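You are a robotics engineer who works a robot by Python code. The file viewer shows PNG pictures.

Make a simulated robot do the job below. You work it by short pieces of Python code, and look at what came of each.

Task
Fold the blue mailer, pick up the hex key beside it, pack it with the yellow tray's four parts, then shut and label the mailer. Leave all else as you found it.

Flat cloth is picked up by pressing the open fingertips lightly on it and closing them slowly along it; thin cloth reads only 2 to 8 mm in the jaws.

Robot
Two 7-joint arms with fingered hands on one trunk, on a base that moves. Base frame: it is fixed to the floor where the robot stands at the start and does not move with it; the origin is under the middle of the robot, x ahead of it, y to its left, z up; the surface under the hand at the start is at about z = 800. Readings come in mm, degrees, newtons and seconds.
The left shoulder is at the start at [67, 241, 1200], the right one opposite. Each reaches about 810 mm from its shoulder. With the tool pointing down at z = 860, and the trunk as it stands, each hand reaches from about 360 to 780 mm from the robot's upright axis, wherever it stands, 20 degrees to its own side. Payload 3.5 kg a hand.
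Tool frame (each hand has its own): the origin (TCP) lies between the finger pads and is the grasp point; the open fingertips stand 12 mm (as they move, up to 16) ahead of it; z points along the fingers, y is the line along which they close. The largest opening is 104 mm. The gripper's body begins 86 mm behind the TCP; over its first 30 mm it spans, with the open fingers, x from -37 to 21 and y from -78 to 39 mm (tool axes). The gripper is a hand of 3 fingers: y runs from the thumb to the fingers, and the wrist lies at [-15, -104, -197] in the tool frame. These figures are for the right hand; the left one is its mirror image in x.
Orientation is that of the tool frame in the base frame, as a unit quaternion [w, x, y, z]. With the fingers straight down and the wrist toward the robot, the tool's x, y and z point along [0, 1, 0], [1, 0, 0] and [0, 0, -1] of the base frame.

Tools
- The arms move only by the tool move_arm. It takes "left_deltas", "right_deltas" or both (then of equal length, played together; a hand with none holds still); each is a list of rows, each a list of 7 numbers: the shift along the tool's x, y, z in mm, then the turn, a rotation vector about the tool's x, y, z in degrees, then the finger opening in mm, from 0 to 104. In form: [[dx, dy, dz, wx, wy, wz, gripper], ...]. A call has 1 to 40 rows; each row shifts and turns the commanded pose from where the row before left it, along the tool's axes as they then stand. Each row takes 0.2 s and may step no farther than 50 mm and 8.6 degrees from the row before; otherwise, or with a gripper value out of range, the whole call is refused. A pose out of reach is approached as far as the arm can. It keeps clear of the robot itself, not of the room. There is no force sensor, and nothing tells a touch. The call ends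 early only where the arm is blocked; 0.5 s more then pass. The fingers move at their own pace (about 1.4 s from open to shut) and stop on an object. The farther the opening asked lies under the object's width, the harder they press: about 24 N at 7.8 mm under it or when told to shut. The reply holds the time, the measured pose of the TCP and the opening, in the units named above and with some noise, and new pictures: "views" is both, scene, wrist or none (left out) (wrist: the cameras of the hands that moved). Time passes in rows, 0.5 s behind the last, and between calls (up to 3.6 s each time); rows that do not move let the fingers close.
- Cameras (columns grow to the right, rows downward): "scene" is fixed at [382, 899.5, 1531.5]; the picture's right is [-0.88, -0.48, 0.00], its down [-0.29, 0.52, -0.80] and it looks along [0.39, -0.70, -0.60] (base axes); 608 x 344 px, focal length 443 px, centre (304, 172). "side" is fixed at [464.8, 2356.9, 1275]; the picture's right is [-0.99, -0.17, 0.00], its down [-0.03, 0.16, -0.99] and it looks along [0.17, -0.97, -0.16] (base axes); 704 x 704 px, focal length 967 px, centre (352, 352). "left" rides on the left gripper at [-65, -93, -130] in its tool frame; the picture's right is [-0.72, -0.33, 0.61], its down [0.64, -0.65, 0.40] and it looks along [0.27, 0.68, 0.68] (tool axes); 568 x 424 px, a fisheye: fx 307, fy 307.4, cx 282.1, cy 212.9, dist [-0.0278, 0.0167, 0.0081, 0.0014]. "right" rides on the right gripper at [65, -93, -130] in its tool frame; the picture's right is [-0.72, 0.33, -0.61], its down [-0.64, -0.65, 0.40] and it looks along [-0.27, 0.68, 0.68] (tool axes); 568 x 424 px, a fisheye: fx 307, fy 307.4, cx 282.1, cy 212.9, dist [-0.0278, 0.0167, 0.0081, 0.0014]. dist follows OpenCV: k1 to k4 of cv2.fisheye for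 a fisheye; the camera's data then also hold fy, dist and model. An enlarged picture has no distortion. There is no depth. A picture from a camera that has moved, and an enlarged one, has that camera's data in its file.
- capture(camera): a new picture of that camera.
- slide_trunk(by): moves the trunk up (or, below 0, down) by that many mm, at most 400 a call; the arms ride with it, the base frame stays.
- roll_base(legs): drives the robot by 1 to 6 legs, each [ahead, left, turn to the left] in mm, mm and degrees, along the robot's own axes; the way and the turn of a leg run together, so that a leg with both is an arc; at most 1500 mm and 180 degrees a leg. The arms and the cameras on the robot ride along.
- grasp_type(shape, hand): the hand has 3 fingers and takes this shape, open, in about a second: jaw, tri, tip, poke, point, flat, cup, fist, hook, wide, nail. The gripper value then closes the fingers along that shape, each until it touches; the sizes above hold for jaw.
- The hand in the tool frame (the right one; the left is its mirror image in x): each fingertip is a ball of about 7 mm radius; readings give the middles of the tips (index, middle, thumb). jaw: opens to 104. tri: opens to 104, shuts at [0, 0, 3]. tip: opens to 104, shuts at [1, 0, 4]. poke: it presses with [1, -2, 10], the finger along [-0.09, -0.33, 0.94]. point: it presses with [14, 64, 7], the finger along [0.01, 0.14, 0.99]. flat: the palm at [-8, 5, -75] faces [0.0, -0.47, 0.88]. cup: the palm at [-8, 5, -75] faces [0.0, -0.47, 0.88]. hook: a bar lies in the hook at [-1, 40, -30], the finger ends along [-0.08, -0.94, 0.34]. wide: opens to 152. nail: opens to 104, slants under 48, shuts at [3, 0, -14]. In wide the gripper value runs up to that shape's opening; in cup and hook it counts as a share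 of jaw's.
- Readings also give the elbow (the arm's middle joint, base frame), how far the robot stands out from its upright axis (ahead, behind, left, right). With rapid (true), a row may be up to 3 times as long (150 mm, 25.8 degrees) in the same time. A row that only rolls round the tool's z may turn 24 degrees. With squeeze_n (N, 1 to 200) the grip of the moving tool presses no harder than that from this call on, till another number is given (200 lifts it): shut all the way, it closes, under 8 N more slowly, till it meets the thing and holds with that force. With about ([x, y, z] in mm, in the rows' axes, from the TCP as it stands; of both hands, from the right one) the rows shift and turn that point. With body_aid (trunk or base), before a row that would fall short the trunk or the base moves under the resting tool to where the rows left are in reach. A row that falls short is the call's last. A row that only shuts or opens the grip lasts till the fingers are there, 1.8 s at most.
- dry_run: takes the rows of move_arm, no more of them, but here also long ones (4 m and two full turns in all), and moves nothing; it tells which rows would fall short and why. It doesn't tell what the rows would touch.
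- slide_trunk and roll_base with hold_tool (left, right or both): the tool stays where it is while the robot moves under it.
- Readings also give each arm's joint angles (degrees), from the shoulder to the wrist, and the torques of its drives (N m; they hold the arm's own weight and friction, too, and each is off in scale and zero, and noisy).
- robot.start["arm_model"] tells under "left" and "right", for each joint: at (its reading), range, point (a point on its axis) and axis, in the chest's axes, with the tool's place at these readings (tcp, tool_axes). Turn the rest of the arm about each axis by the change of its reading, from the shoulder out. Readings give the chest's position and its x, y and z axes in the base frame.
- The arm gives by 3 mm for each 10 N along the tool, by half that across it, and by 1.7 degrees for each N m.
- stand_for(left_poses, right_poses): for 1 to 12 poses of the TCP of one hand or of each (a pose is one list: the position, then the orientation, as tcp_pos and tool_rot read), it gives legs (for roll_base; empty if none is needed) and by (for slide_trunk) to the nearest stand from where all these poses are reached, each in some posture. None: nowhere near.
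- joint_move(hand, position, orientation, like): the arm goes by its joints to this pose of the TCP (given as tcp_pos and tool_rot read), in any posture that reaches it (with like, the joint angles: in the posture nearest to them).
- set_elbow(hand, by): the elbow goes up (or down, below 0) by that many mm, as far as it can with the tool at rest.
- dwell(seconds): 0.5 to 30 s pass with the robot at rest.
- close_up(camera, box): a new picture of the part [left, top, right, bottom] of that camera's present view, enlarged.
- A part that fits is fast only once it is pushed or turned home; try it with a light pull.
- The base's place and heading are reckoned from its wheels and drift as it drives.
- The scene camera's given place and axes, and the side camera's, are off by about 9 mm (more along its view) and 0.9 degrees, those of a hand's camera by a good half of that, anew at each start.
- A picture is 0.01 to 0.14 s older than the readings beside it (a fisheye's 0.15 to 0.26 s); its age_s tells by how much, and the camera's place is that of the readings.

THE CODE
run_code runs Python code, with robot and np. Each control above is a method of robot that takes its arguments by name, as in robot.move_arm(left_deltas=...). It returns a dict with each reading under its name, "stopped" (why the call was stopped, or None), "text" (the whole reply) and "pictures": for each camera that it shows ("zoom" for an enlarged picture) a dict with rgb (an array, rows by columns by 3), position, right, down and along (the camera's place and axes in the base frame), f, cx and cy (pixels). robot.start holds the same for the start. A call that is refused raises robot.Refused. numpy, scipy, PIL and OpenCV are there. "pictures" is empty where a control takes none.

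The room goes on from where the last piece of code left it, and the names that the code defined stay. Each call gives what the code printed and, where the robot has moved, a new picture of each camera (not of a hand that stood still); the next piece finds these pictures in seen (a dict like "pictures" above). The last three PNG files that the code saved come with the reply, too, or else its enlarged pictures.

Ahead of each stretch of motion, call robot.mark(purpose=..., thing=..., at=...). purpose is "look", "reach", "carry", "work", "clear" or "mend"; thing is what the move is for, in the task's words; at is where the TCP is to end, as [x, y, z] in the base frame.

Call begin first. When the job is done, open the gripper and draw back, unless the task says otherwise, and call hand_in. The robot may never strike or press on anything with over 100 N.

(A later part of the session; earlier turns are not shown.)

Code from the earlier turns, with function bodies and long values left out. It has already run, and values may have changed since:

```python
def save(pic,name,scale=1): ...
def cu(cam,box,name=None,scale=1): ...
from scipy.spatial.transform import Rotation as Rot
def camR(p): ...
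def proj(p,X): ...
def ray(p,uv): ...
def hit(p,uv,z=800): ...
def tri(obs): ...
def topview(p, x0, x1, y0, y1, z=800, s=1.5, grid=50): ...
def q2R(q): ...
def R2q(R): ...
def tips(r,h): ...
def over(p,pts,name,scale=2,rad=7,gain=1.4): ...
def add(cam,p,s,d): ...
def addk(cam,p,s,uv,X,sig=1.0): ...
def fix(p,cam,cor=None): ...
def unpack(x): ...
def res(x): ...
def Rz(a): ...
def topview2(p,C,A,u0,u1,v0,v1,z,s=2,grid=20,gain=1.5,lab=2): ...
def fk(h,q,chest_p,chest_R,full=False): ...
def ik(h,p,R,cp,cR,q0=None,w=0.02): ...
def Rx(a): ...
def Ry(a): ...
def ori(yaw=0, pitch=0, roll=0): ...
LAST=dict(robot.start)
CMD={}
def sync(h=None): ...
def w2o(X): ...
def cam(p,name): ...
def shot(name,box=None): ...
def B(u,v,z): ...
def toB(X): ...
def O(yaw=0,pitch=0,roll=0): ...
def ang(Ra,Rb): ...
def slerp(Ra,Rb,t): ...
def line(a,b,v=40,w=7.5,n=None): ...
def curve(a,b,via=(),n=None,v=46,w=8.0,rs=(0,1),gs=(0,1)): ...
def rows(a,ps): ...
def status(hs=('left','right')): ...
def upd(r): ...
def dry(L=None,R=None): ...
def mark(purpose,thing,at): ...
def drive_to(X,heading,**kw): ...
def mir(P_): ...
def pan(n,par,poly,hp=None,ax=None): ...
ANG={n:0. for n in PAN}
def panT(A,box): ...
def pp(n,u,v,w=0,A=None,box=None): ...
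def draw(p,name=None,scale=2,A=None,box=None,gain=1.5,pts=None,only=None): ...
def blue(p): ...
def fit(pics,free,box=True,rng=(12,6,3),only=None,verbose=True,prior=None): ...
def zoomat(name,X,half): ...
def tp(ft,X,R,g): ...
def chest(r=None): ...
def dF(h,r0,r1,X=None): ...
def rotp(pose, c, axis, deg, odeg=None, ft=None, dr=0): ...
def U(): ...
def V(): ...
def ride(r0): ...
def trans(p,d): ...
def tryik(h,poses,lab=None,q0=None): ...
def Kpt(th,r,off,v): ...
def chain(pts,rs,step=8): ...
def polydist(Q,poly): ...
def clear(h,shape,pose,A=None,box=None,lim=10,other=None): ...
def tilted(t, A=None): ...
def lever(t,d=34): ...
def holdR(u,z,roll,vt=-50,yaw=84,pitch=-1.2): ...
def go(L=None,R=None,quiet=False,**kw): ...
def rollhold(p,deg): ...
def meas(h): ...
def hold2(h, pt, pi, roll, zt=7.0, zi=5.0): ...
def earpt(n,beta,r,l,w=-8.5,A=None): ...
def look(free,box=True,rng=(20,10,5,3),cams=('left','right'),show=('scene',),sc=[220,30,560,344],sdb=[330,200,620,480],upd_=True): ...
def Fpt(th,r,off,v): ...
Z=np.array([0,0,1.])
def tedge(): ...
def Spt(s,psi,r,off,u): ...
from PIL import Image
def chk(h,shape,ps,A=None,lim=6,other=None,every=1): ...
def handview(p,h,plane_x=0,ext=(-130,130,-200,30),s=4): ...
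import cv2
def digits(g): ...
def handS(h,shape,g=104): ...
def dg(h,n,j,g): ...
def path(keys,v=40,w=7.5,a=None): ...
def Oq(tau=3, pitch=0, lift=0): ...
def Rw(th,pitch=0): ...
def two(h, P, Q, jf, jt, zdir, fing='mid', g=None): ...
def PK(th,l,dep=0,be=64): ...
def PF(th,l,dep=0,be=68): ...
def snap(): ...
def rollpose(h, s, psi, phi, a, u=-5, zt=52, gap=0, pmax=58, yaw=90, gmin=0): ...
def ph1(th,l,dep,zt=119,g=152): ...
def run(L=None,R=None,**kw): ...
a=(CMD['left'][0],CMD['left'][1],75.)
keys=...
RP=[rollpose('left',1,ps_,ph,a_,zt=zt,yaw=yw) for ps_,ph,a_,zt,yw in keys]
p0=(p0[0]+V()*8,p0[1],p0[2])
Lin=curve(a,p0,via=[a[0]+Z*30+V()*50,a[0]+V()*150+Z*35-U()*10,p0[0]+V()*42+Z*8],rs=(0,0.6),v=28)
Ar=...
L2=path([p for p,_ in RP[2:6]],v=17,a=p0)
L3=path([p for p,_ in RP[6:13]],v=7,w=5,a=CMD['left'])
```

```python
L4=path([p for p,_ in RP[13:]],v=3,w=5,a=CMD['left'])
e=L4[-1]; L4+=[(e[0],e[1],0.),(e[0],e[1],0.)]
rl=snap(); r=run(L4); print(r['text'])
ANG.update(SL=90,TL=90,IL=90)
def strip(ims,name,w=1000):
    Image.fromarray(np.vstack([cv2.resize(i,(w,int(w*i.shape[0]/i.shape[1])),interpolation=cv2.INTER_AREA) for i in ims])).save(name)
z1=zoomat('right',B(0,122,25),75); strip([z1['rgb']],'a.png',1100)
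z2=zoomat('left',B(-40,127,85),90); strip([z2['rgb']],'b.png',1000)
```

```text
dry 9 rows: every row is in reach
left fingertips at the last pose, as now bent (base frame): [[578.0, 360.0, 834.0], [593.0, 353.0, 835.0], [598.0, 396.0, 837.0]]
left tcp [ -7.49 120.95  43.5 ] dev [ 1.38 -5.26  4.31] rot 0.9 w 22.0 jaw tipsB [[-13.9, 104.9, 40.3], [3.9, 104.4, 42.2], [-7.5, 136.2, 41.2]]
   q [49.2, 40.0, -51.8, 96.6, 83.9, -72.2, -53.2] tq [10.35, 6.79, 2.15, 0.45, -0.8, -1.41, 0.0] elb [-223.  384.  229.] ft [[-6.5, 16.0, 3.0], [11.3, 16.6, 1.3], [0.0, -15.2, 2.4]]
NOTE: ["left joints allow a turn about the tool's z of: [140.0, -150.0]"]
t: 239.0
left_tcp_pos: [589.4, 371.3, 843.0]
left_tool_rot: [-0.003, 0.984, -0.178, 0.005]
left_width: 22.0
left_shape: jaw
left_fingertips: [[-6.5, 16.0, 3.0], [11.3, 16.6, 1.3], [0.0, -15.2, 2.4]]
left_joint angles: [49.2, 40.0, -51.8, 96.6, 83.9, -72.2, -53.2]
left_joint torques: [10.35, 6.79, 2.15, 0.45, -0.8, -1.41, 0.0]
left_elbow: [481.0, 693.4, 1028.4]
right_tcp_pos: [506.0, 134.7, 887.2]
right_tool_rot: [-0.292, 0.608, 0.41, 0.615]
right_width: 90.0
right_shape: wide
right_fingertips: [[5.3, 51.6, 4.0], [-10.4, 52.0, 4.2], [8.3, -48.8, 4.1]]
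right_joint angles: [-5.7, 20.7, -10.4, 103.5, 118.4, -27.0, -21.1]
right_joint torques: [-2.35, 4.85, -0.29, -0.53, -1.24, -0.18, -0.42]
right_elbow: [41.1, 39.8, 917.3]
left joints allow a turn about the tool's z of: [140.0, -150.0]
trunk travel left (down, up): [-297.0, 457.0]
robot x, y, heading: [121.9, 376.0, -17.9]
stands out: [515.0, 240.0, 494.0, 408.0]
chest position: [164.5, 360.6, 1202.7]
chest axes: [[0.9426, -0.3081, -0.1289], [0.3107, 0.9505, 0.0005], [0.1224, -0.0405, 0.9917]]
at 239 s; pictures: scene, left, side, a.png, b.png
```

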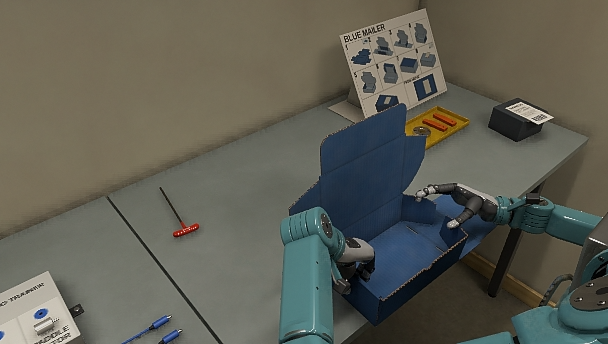

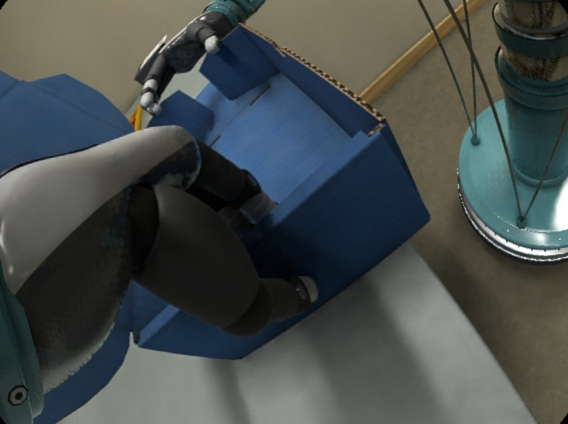

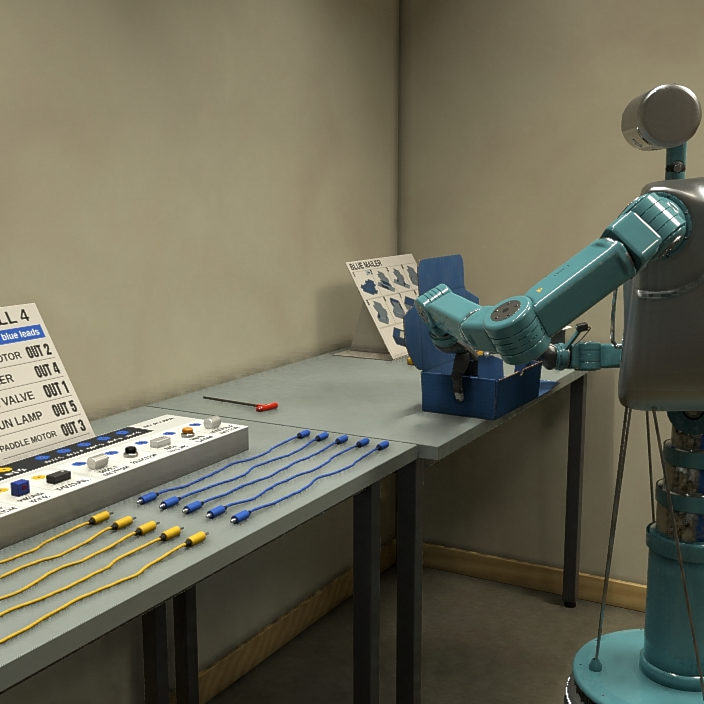

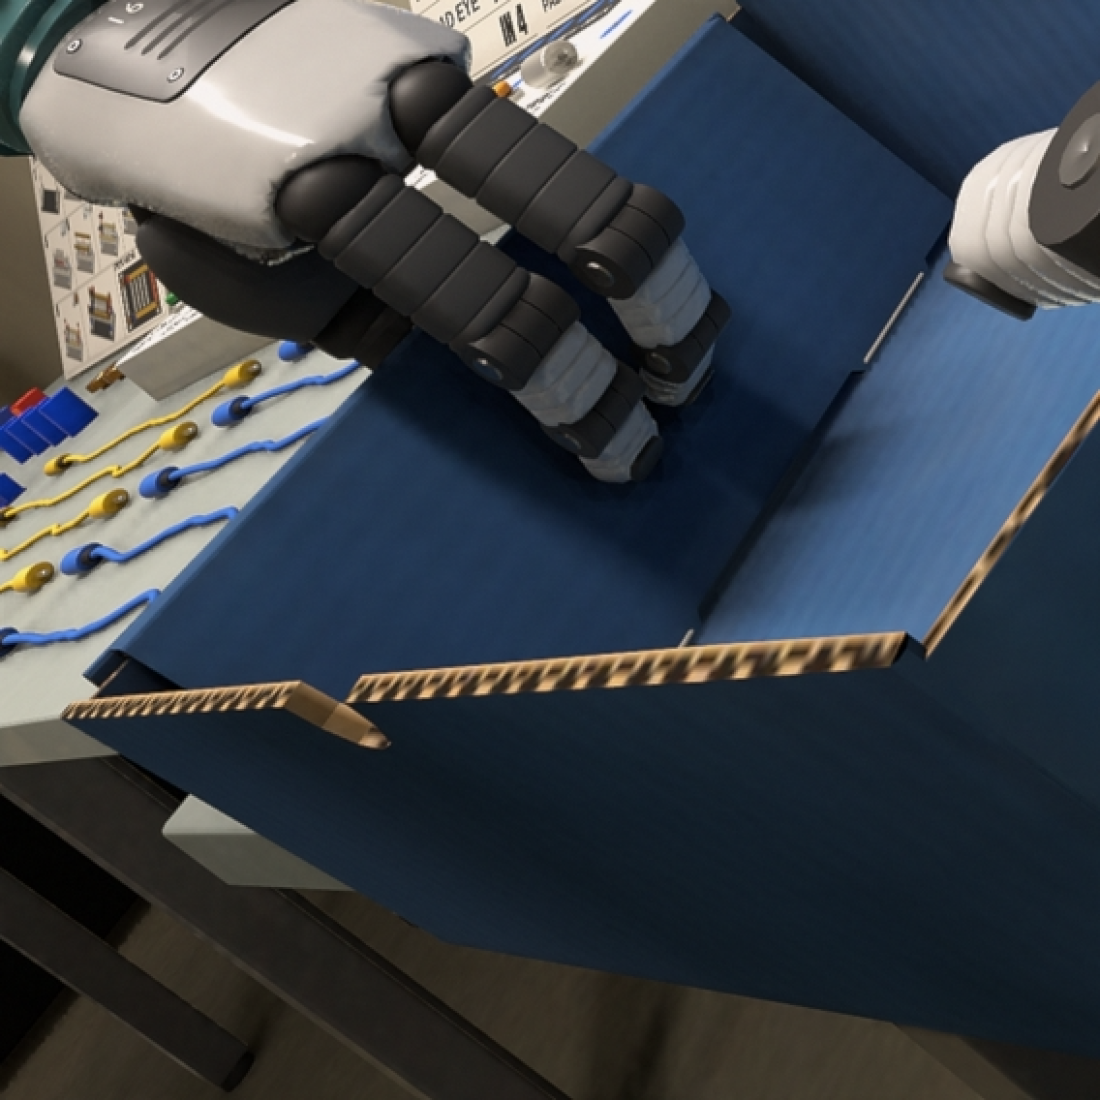

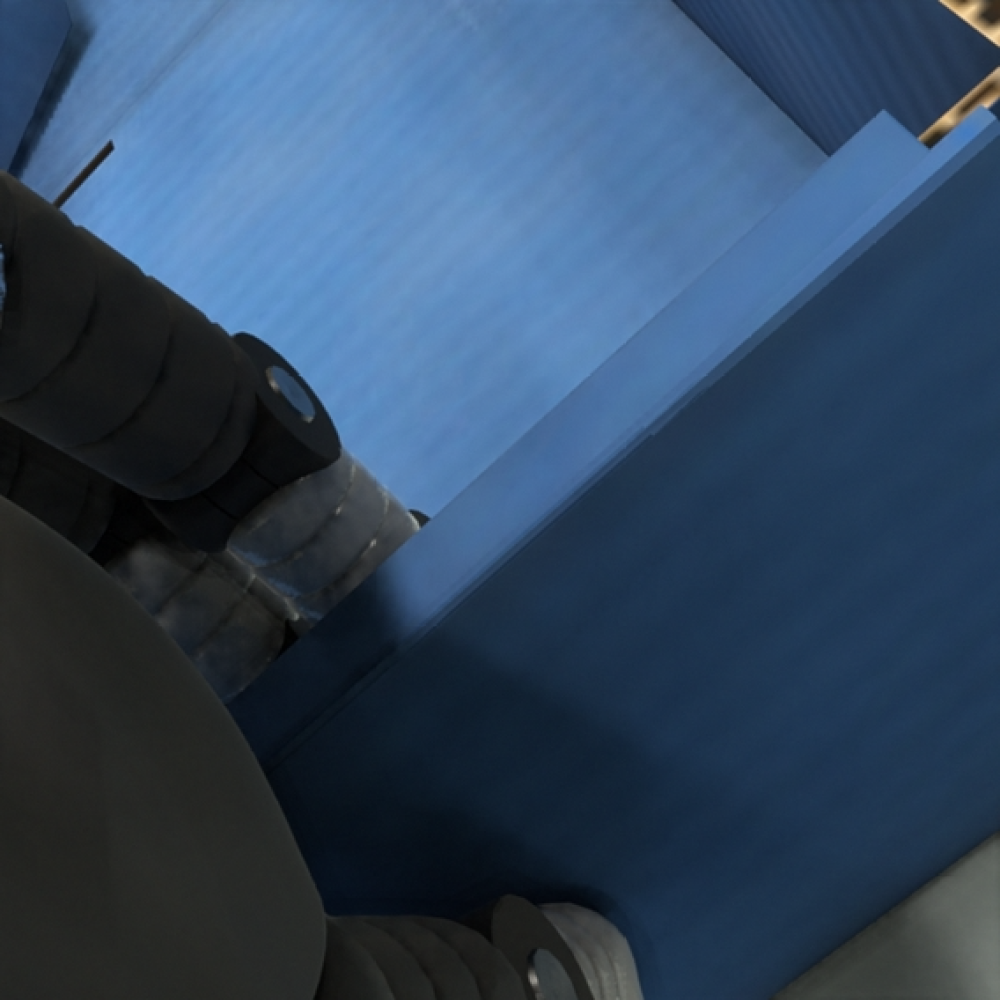

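```python
a=CMD['left']; e=(a[0]+Z*4.5-V()*1,a[1],0.)
r=go(line(a,e,n=3)+[e,e,e]); print('F',dF('left',rl,LAST).round(1))
z1=zoomat('right',B(0,122,25),75); strip([z1['rgb']],'a.png',1100)
```

```text
left tcp [ -8.53 123.12  44.5 ] dev [ 0.34 -2.09  0.81] rot 0.7 w 20.2 jaw tipsB [[-15.0, 107.1, 41.3], [2.8, 106.6, 43.1], [-8.6, 138.3, 42.3]]
   q [49.2, 40.1, -51.9, 96.9, 83.8, -72.4, -52.8] tq [14.01, 5.34, 3.21, 2.07, -0.3, -0.47, 0.05] elb [-223.  387.  231.] ft [[-6.5, 16.0, 3.0], [11.3, 16.6, 1.3], [0.0, -15.2, 2.4]]
NOTE: ["left joints allow a turn about the tool's z of: [140.0, -130.0]"]
F [-1.7  4.5  2.3]
at 240 s; pictures: scene, side, a.png
```

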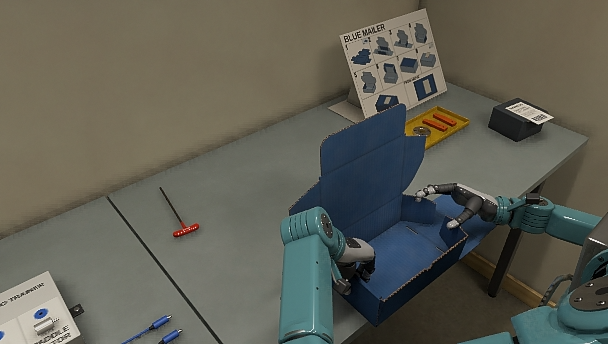

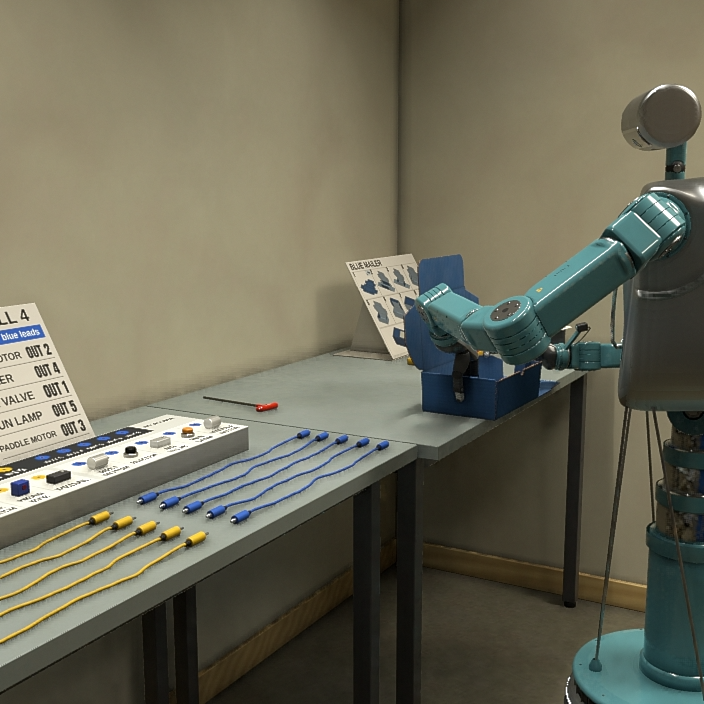

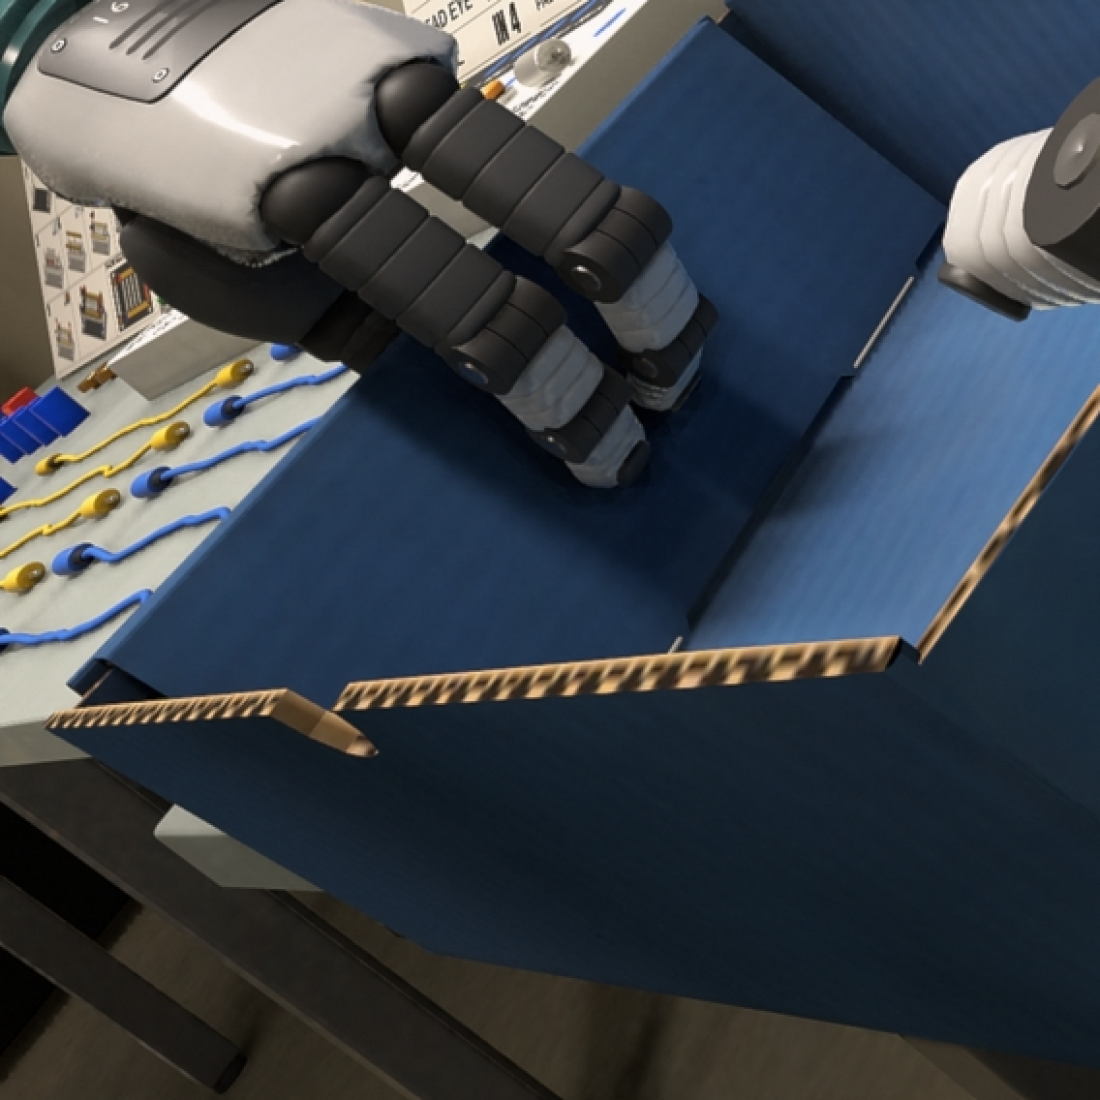

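```python
a=CMD['left']; Rt=Rot.from_rotvec(U()*np.radians(-13)).as_matrix()
print('pitch',np.degrees(np.arcsin((Rt@a[1])[2,1])))
e=(a[0]+V()*1.0+Z*0.5,Rt@a[1],0.)
r=go(line(a,e,n=6)+[e,e,e]); print('F',dF('left',rl,LAST).round(1))
z1=zoomat('right',B(20,118,10),42); strip([z1['rgb']],'a.png',1000)
```

```text
pitch 11.80641355322048
left tcp [ -7.98 127.6   43.3 ] dev [ 0.89  1.4  -0.89] rot 0.6 w 11.4 jaw tipsB [[-14.1, 117.4, 42.4], [1.8, 116.8, 43.7], [-7.5, 136.2, 40.3]]
   q [43.1, 41.9, -45.2, 92.4, 96.0, -68.6, -65.9] tq [14.08, 2.3, 3.09, 4.58, 1.12, 0.61, 0.17] elb [-246.  394.  222.] ft [[-6.2, 9.8, 2.9], [9.7, 10.7, 1.9], [0.5, -9.0, 1.2]]
NOTE: ["left joints allow a turn about the tool's z of: [130.0, -140.0]"]
F [-1.5 -3.1  3.7]
at 242 s; pictures: scene, left, side, a.png
```

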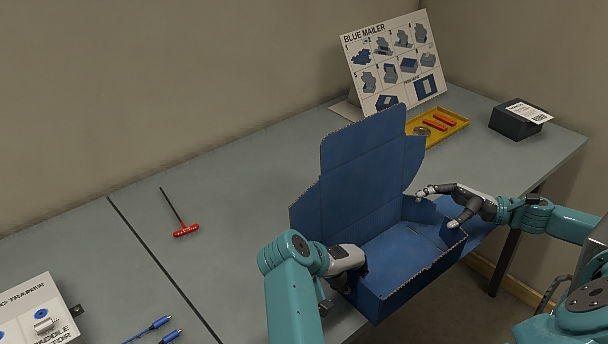

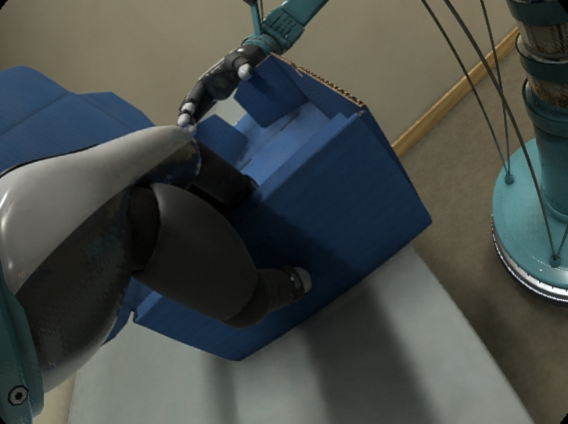

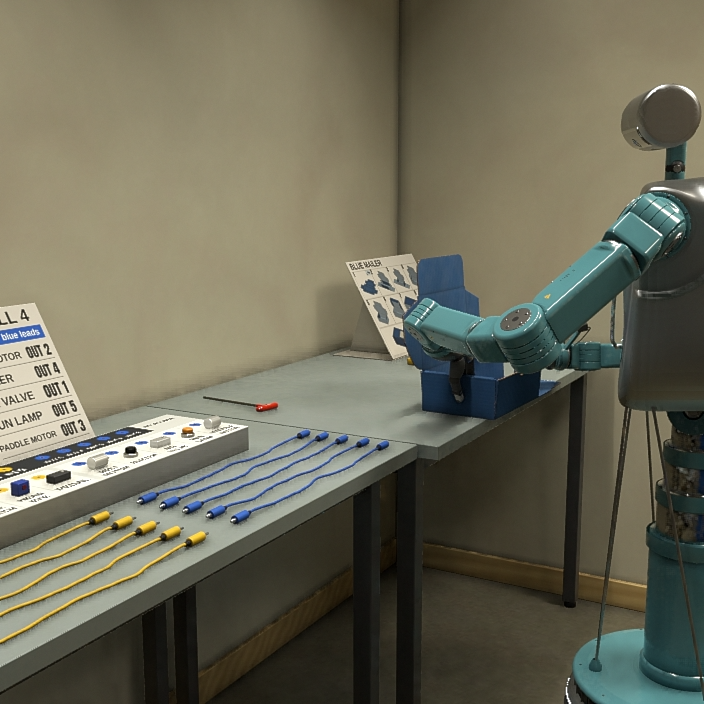

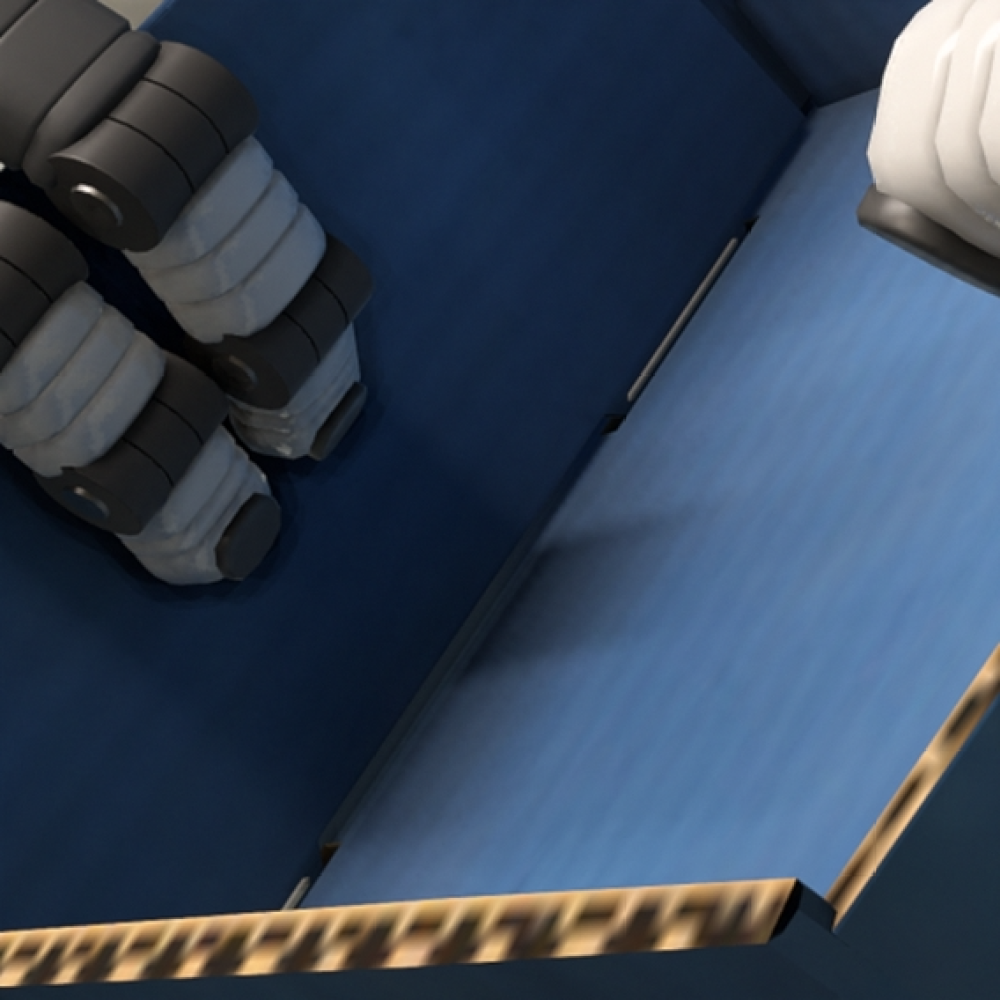

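```python
a=CMD['left']; Rt=Rot.from_rotvec(U()*np.radians(17)).as_matrix()
e=(a[0]-Z*4.5,Rt@a[1],0.)
r=go(line(a,e,n=6)+[e]); print('F',dF('left',rl,LAST).round(1)); print([l for l in r['text'].split('\n') if not l.startswith(('left_','right_'))])
z1=zoomat('right',B(20,118,10),42); strip([z1['rgb']],'a.png',1000)
z2=zoomat('left',B(-50,127,85),70); strip([z2['rgb']],'b.png',800)
```

```text
left tcp [ -6.54 124.94  43.5 ] dev [ 2.33 -1.27  3.81] rot 0.6 w 9.7 jaw tipsB [[-12.5, 116.6, 39.2], [4.2, 115.8, 41.3], [-7.8, 135.1, 42.0]]
   q [50.9, 39.1, -53.5, 97.4, 80.0, -74.5, -49.3] tq [11.4, 2.48, 1.94, 2.53, 0.14, -0.17, 0.12] elb [-215.  385.  232.] ft [[-6.1, 8.6, 3.6], [10.6, 9.4, 1.5], [-1.2, -10.0, 2.3]]
NOTE: ["left joints allow a turn about the tool's z of: [150.0, -150.0]"]
F [-2.2 -0.9 -2.8]
['t: 243.7', "left joints allow a turn about the tool's z of: [150.0, -150.0]", 'trunk travel left (down, up): [-297.0, 457.0]', 'robot x, y, heading: [121.9, 376.0, -17.9]', 'stands out: [514.0, 240.0, 490.0, 407.0]', 'chest position: [165.0, 359.8, 1202.7]', 'chest axes: [[0.9426, -0.3081, -0.1288], [0.3107, 0.9505, 0.0001], [0.1224, -0.0401, 0.9917]]']
at 244 s; pictures: scene, left, side, a.png, b.png
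```

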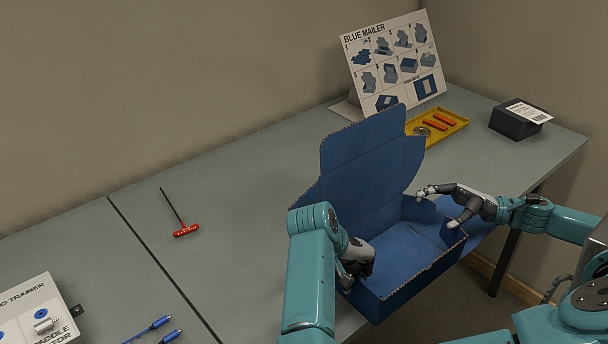

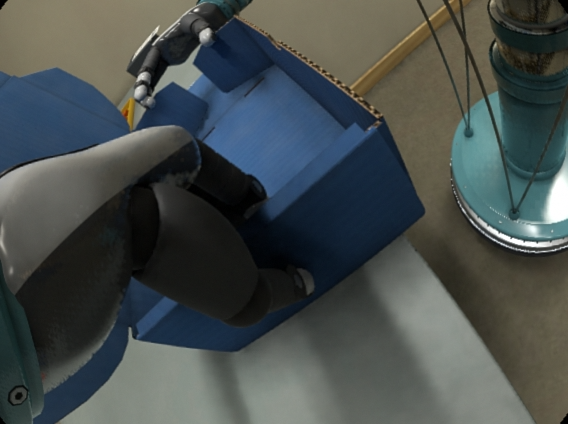

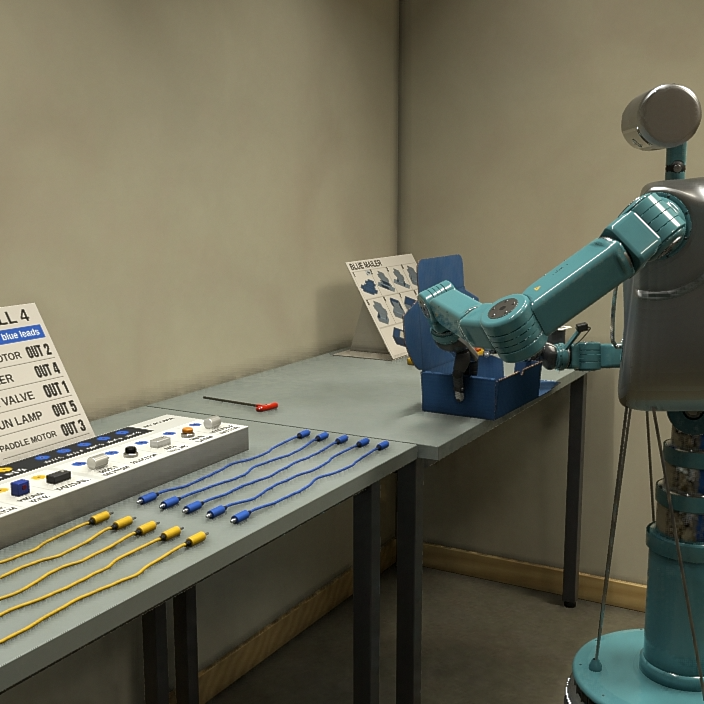

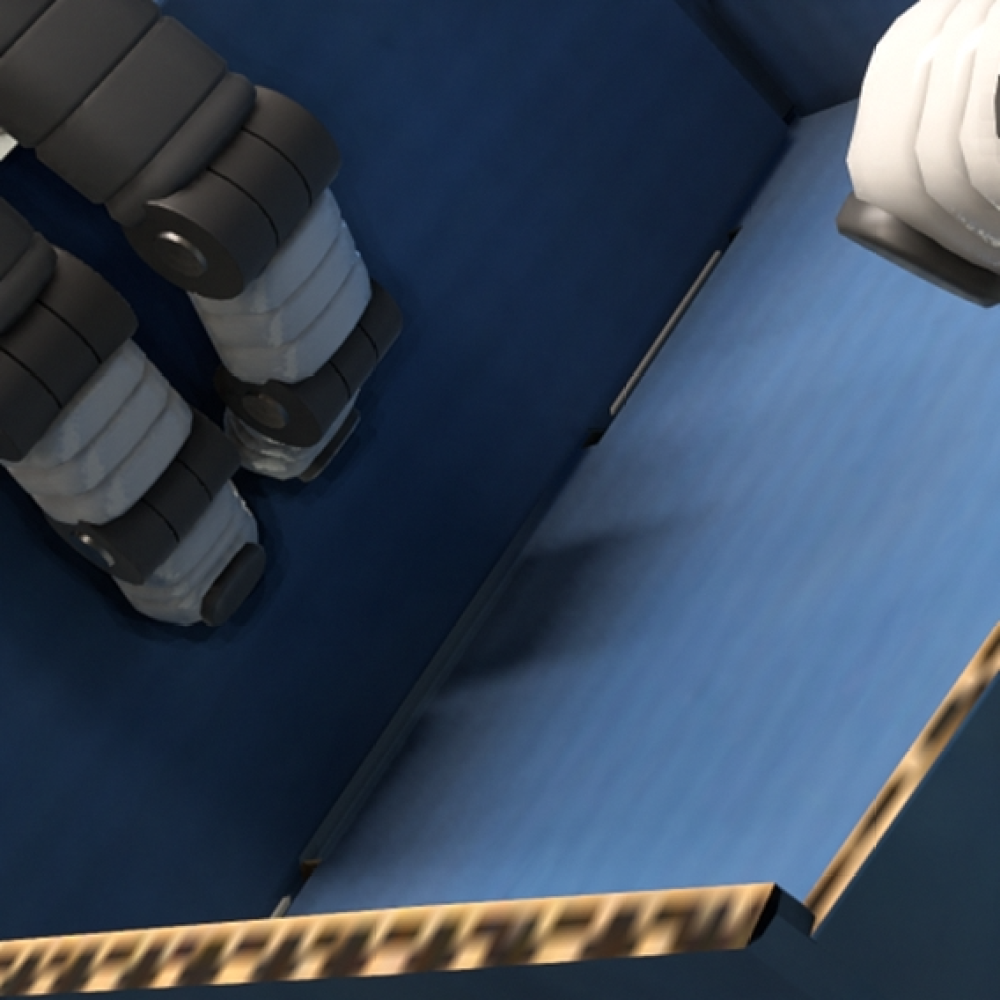

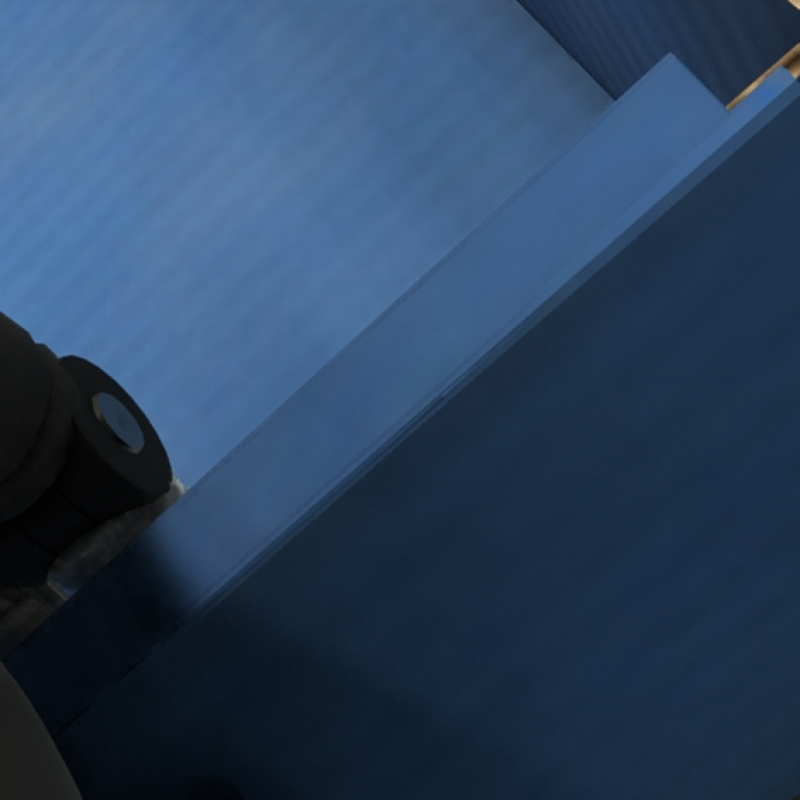

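```python
pics=look(['F','K','SL'],show=(),rng=(6,3),sc=[260,100,500,344])
z1=zoomat('right',B(50,122,6),22)
im=cv2.resize(z1['rgb'],None,fx=2,fy=2,interpolation=cv2.INTER_CUBIC); im=np.clip(im.astype(float)*1.6,0,255).astype(np.uint8); im0=im.copy()
def pl_(im,p,X,c,s=2):
    uv=(proj(p,np.array(X))*s).round().astype(np.int32); cv2.polylines(im,[uv],False,c,1)
pl_(im,z1,[B(26.5,122,3),B(59.5,122,3),B(59.5,126,3),B(26.5,126,3),B(26.5,122,3)],(255,255,0))
pl_(im,z1,[B(0,122.5,4),B(75.6,122.5,4),B(76.5,122.5,25)],(255,0,0)); pl_(im,z1,[B(80,100,3),B(80,130,3)],(0,255,0))
Image.fromarray(np.hstack([im0,im])).save('a.png'); print(z1['rgb'].shape,toB(z1['position']))
z2=zoomat('right',B(-79,127,82),22); z3=zoomat('scene',B(-79,127,82),12)
strip([np.clip(z2['rgb']*1.5,0,255).astype(np.uint8),np.clip(z3['rgb']*1.5,0,255).astype(np.uint8)],'b.png',800)
```

```text
fit n 1282 med res 0.88 box [553.19 256.23 -20.77] d [-0.7  0.5] -0.07 {'F': np.float64(85.8), 'K': np.float64(85.3), 'SL': np.float64(86.7)}
(568, 568, 3) [-127.16 -240.71  147.61]
at 244 s; pictures: b.png
```

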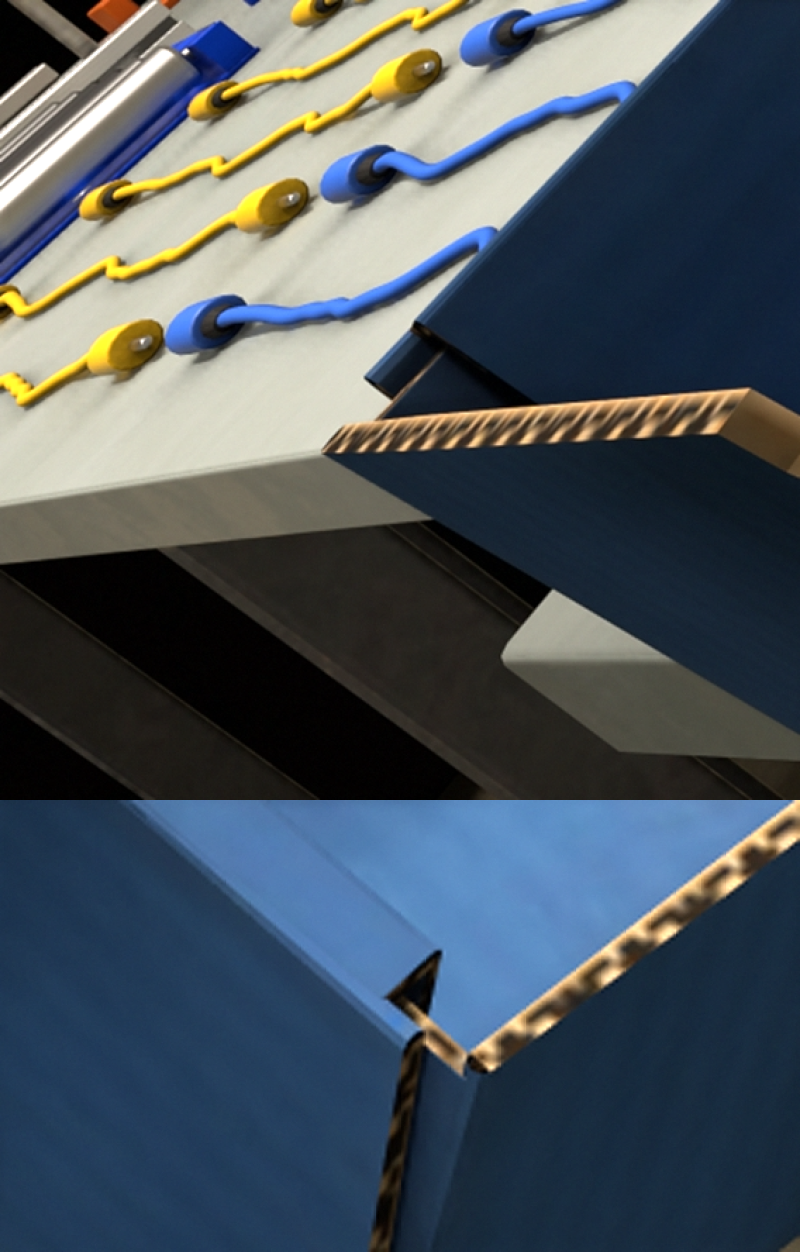

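View a.png

```text
The path a.png is not an absolute path, it should start with `/`. Maybe you meant /a.png?
```

```python
Image.fromarray(np.hstack([im0,im])).resize((1700,850)).save('a.png')
```

```text
at 244 s; pictures: a.png
```

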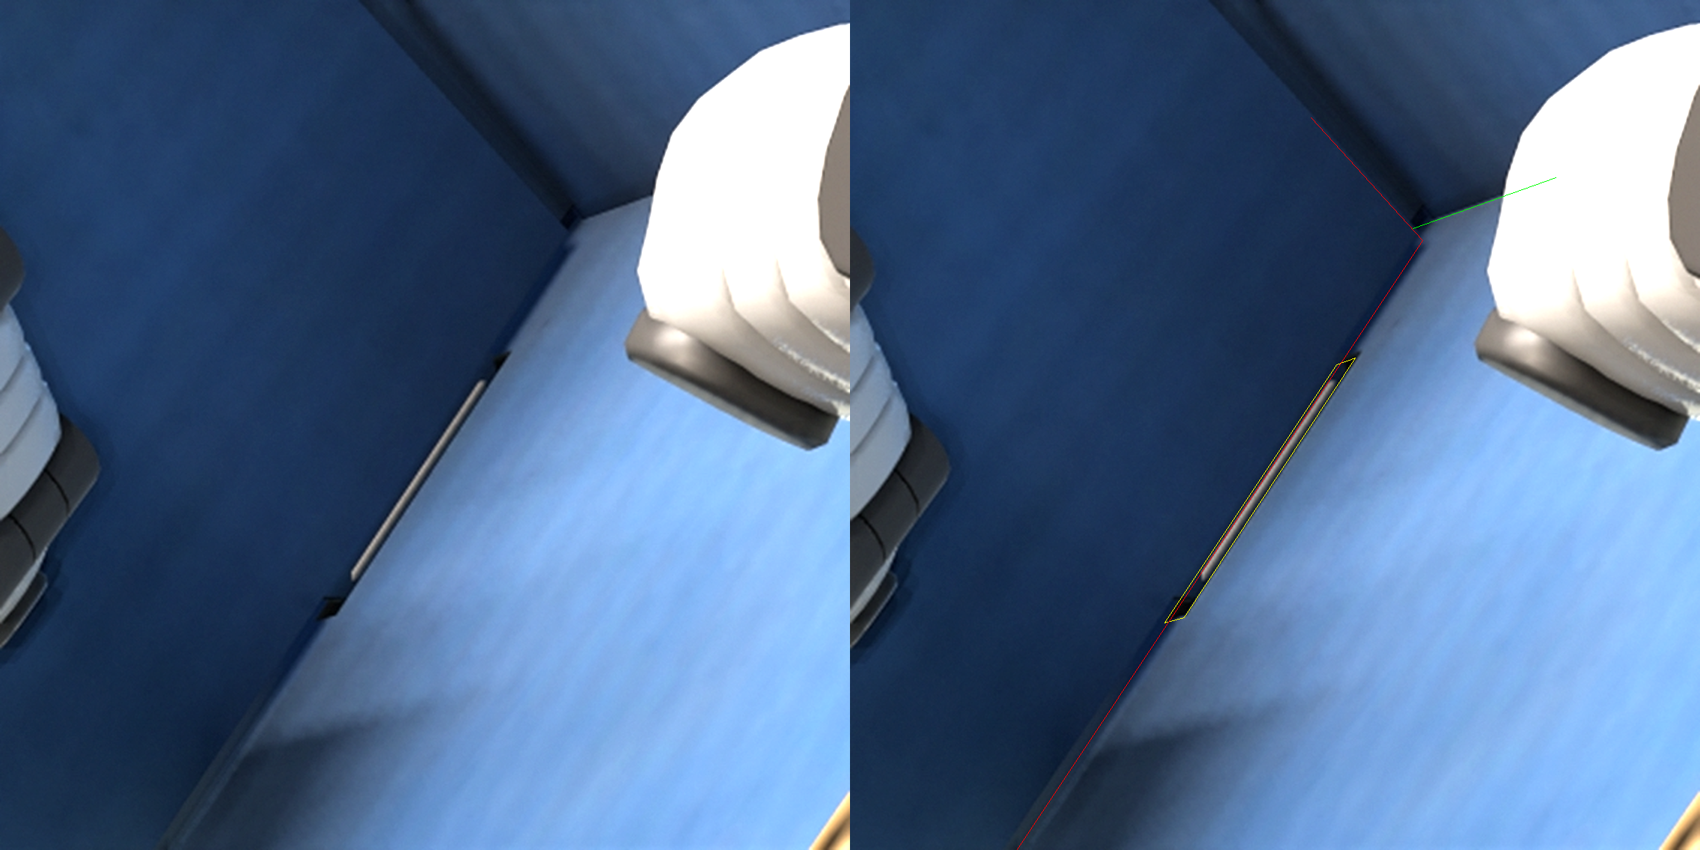

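```python
a=CMD['left']; Rl=O(-90,-1,0)
e0=(a[0]+Z*3,a[1],15.); e1=(B(-8,126.5,29),Rl,15.); e2=(B(-8,126.5,26),Rl,0.)
mark('work','blue mailer (press the left wall\'s top down)',e2[0])
r=go([e0,e0]+line(e0,e1,v=4)+line(e1,e2,n=2)+[e2,e2]); print('F',dF('left',rl,LAST).round(1))
def tabpic(name='a.png'):
    z1=zoomat('right',B(40,122,8),26); im=np.clip(z1['rgb']*1.6,0,255).astype(np.uint8)
    z2=zoomat('right',B(0,124,70),60); Image.fromarray(np.hstack([im,np.clip(z2['rgb']*1.4,0,255).astype(np.uint8)])).resize((1700,850),Image.BICUBIC).save(name)
tabpic()
```

```text
left tcp [ -6.27 127.97  27.7 ] dev [1.73 1.47 1.7 ] rot 0.4 w 9.0 jaw tipsB [[-13.2, 118.7, 24.9], [4.5, 116.9, 26.0], [-6.5, 135.7, 25.3]]
   q [47.9, 39.7, -51.9, 94.7, 83.2, -71.4, -55.3] tq [12.55, 2.97, 2.75, 3.28, 0.35, 0.64, 0.03] elb [-228.  383.  224.] ft [[-7.0, 9.3, 2.6], [10.7, 11.1, 1.6], [-0.2, -7.7, 2.5]]
NOTE: ["left joints allow a turn about the tool's z of: [140.0, -150.0]"]
F [-0.2 -2.1 -0.7]
at 246 s; pictures: scene, left, side, a.png
```

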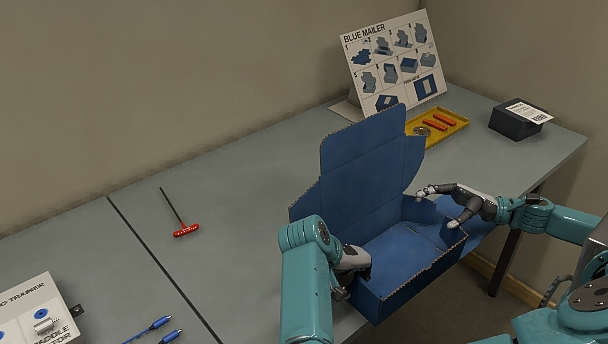

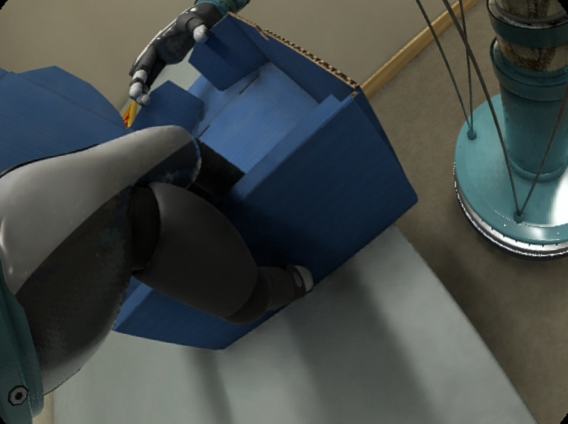

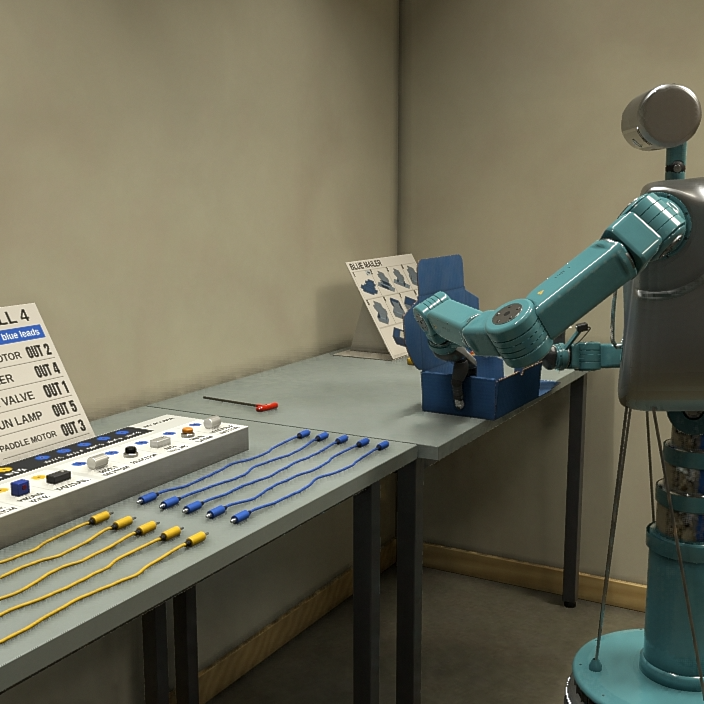

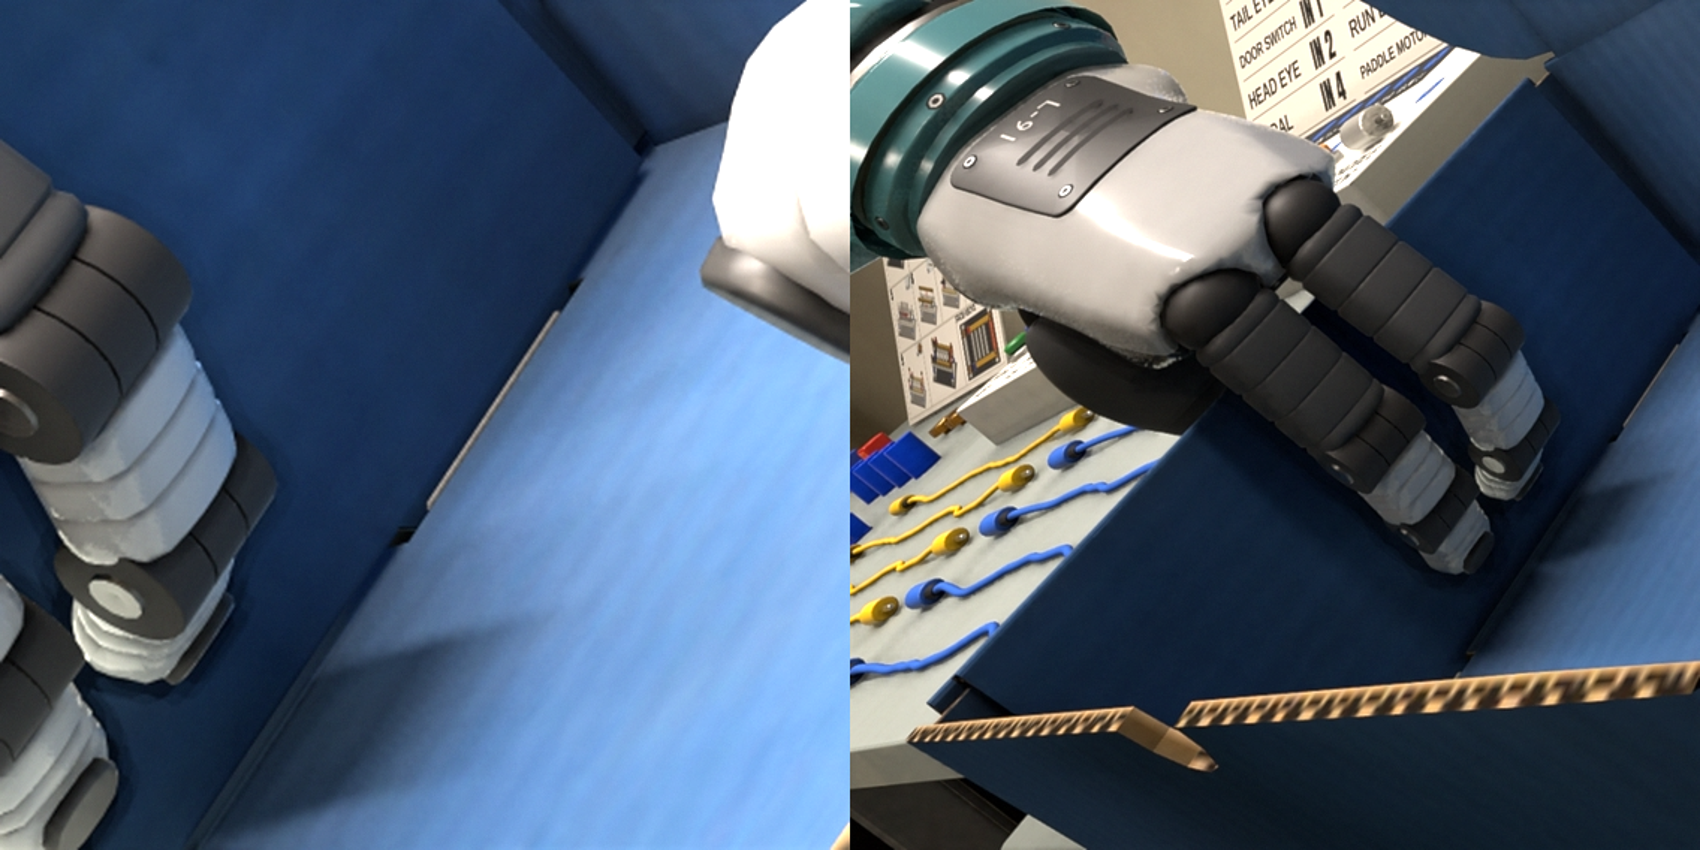

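```python
a=CMD['left']; e0=(a[0],a[1],13.); e1=(a[0]-Z*8,a[1],13.)
r=go([e0]+line(e0,e1,n=4)+[e1]); print('F',dF('left',rl,LAST).round(1)); tabpic()
```

```text
left tcp [ -8.4  125.98  18.5 ] dev [-0.4  -0.52  0.5 ] rot 0.3 w 13.6 jaw tipsB [[-13.9, 112.9, 14.0], [2.8, 113.2, 13.9], [-8.5, 138.1, 16.0]]
   q [47.2, 39.3, -52.2, 93.8, 82.7, -70.7, -56.2] tq [13.43, 3.0, 3.26, 3.28, 0.47, 0.45, 0.1] elb [-227.  382.  219.] ft [[-5.6, 13.1, 4.2], [11.1, 12.9, 4.4], [-0.1, -12.1, 2.7]]
NOTE: ["left joints allow a turn about the tool's z of: [140.0, -160.0]"]
F [-0.9 -1.1  1.7]
at 248 s; pictures: scene, left, side, a.png
```

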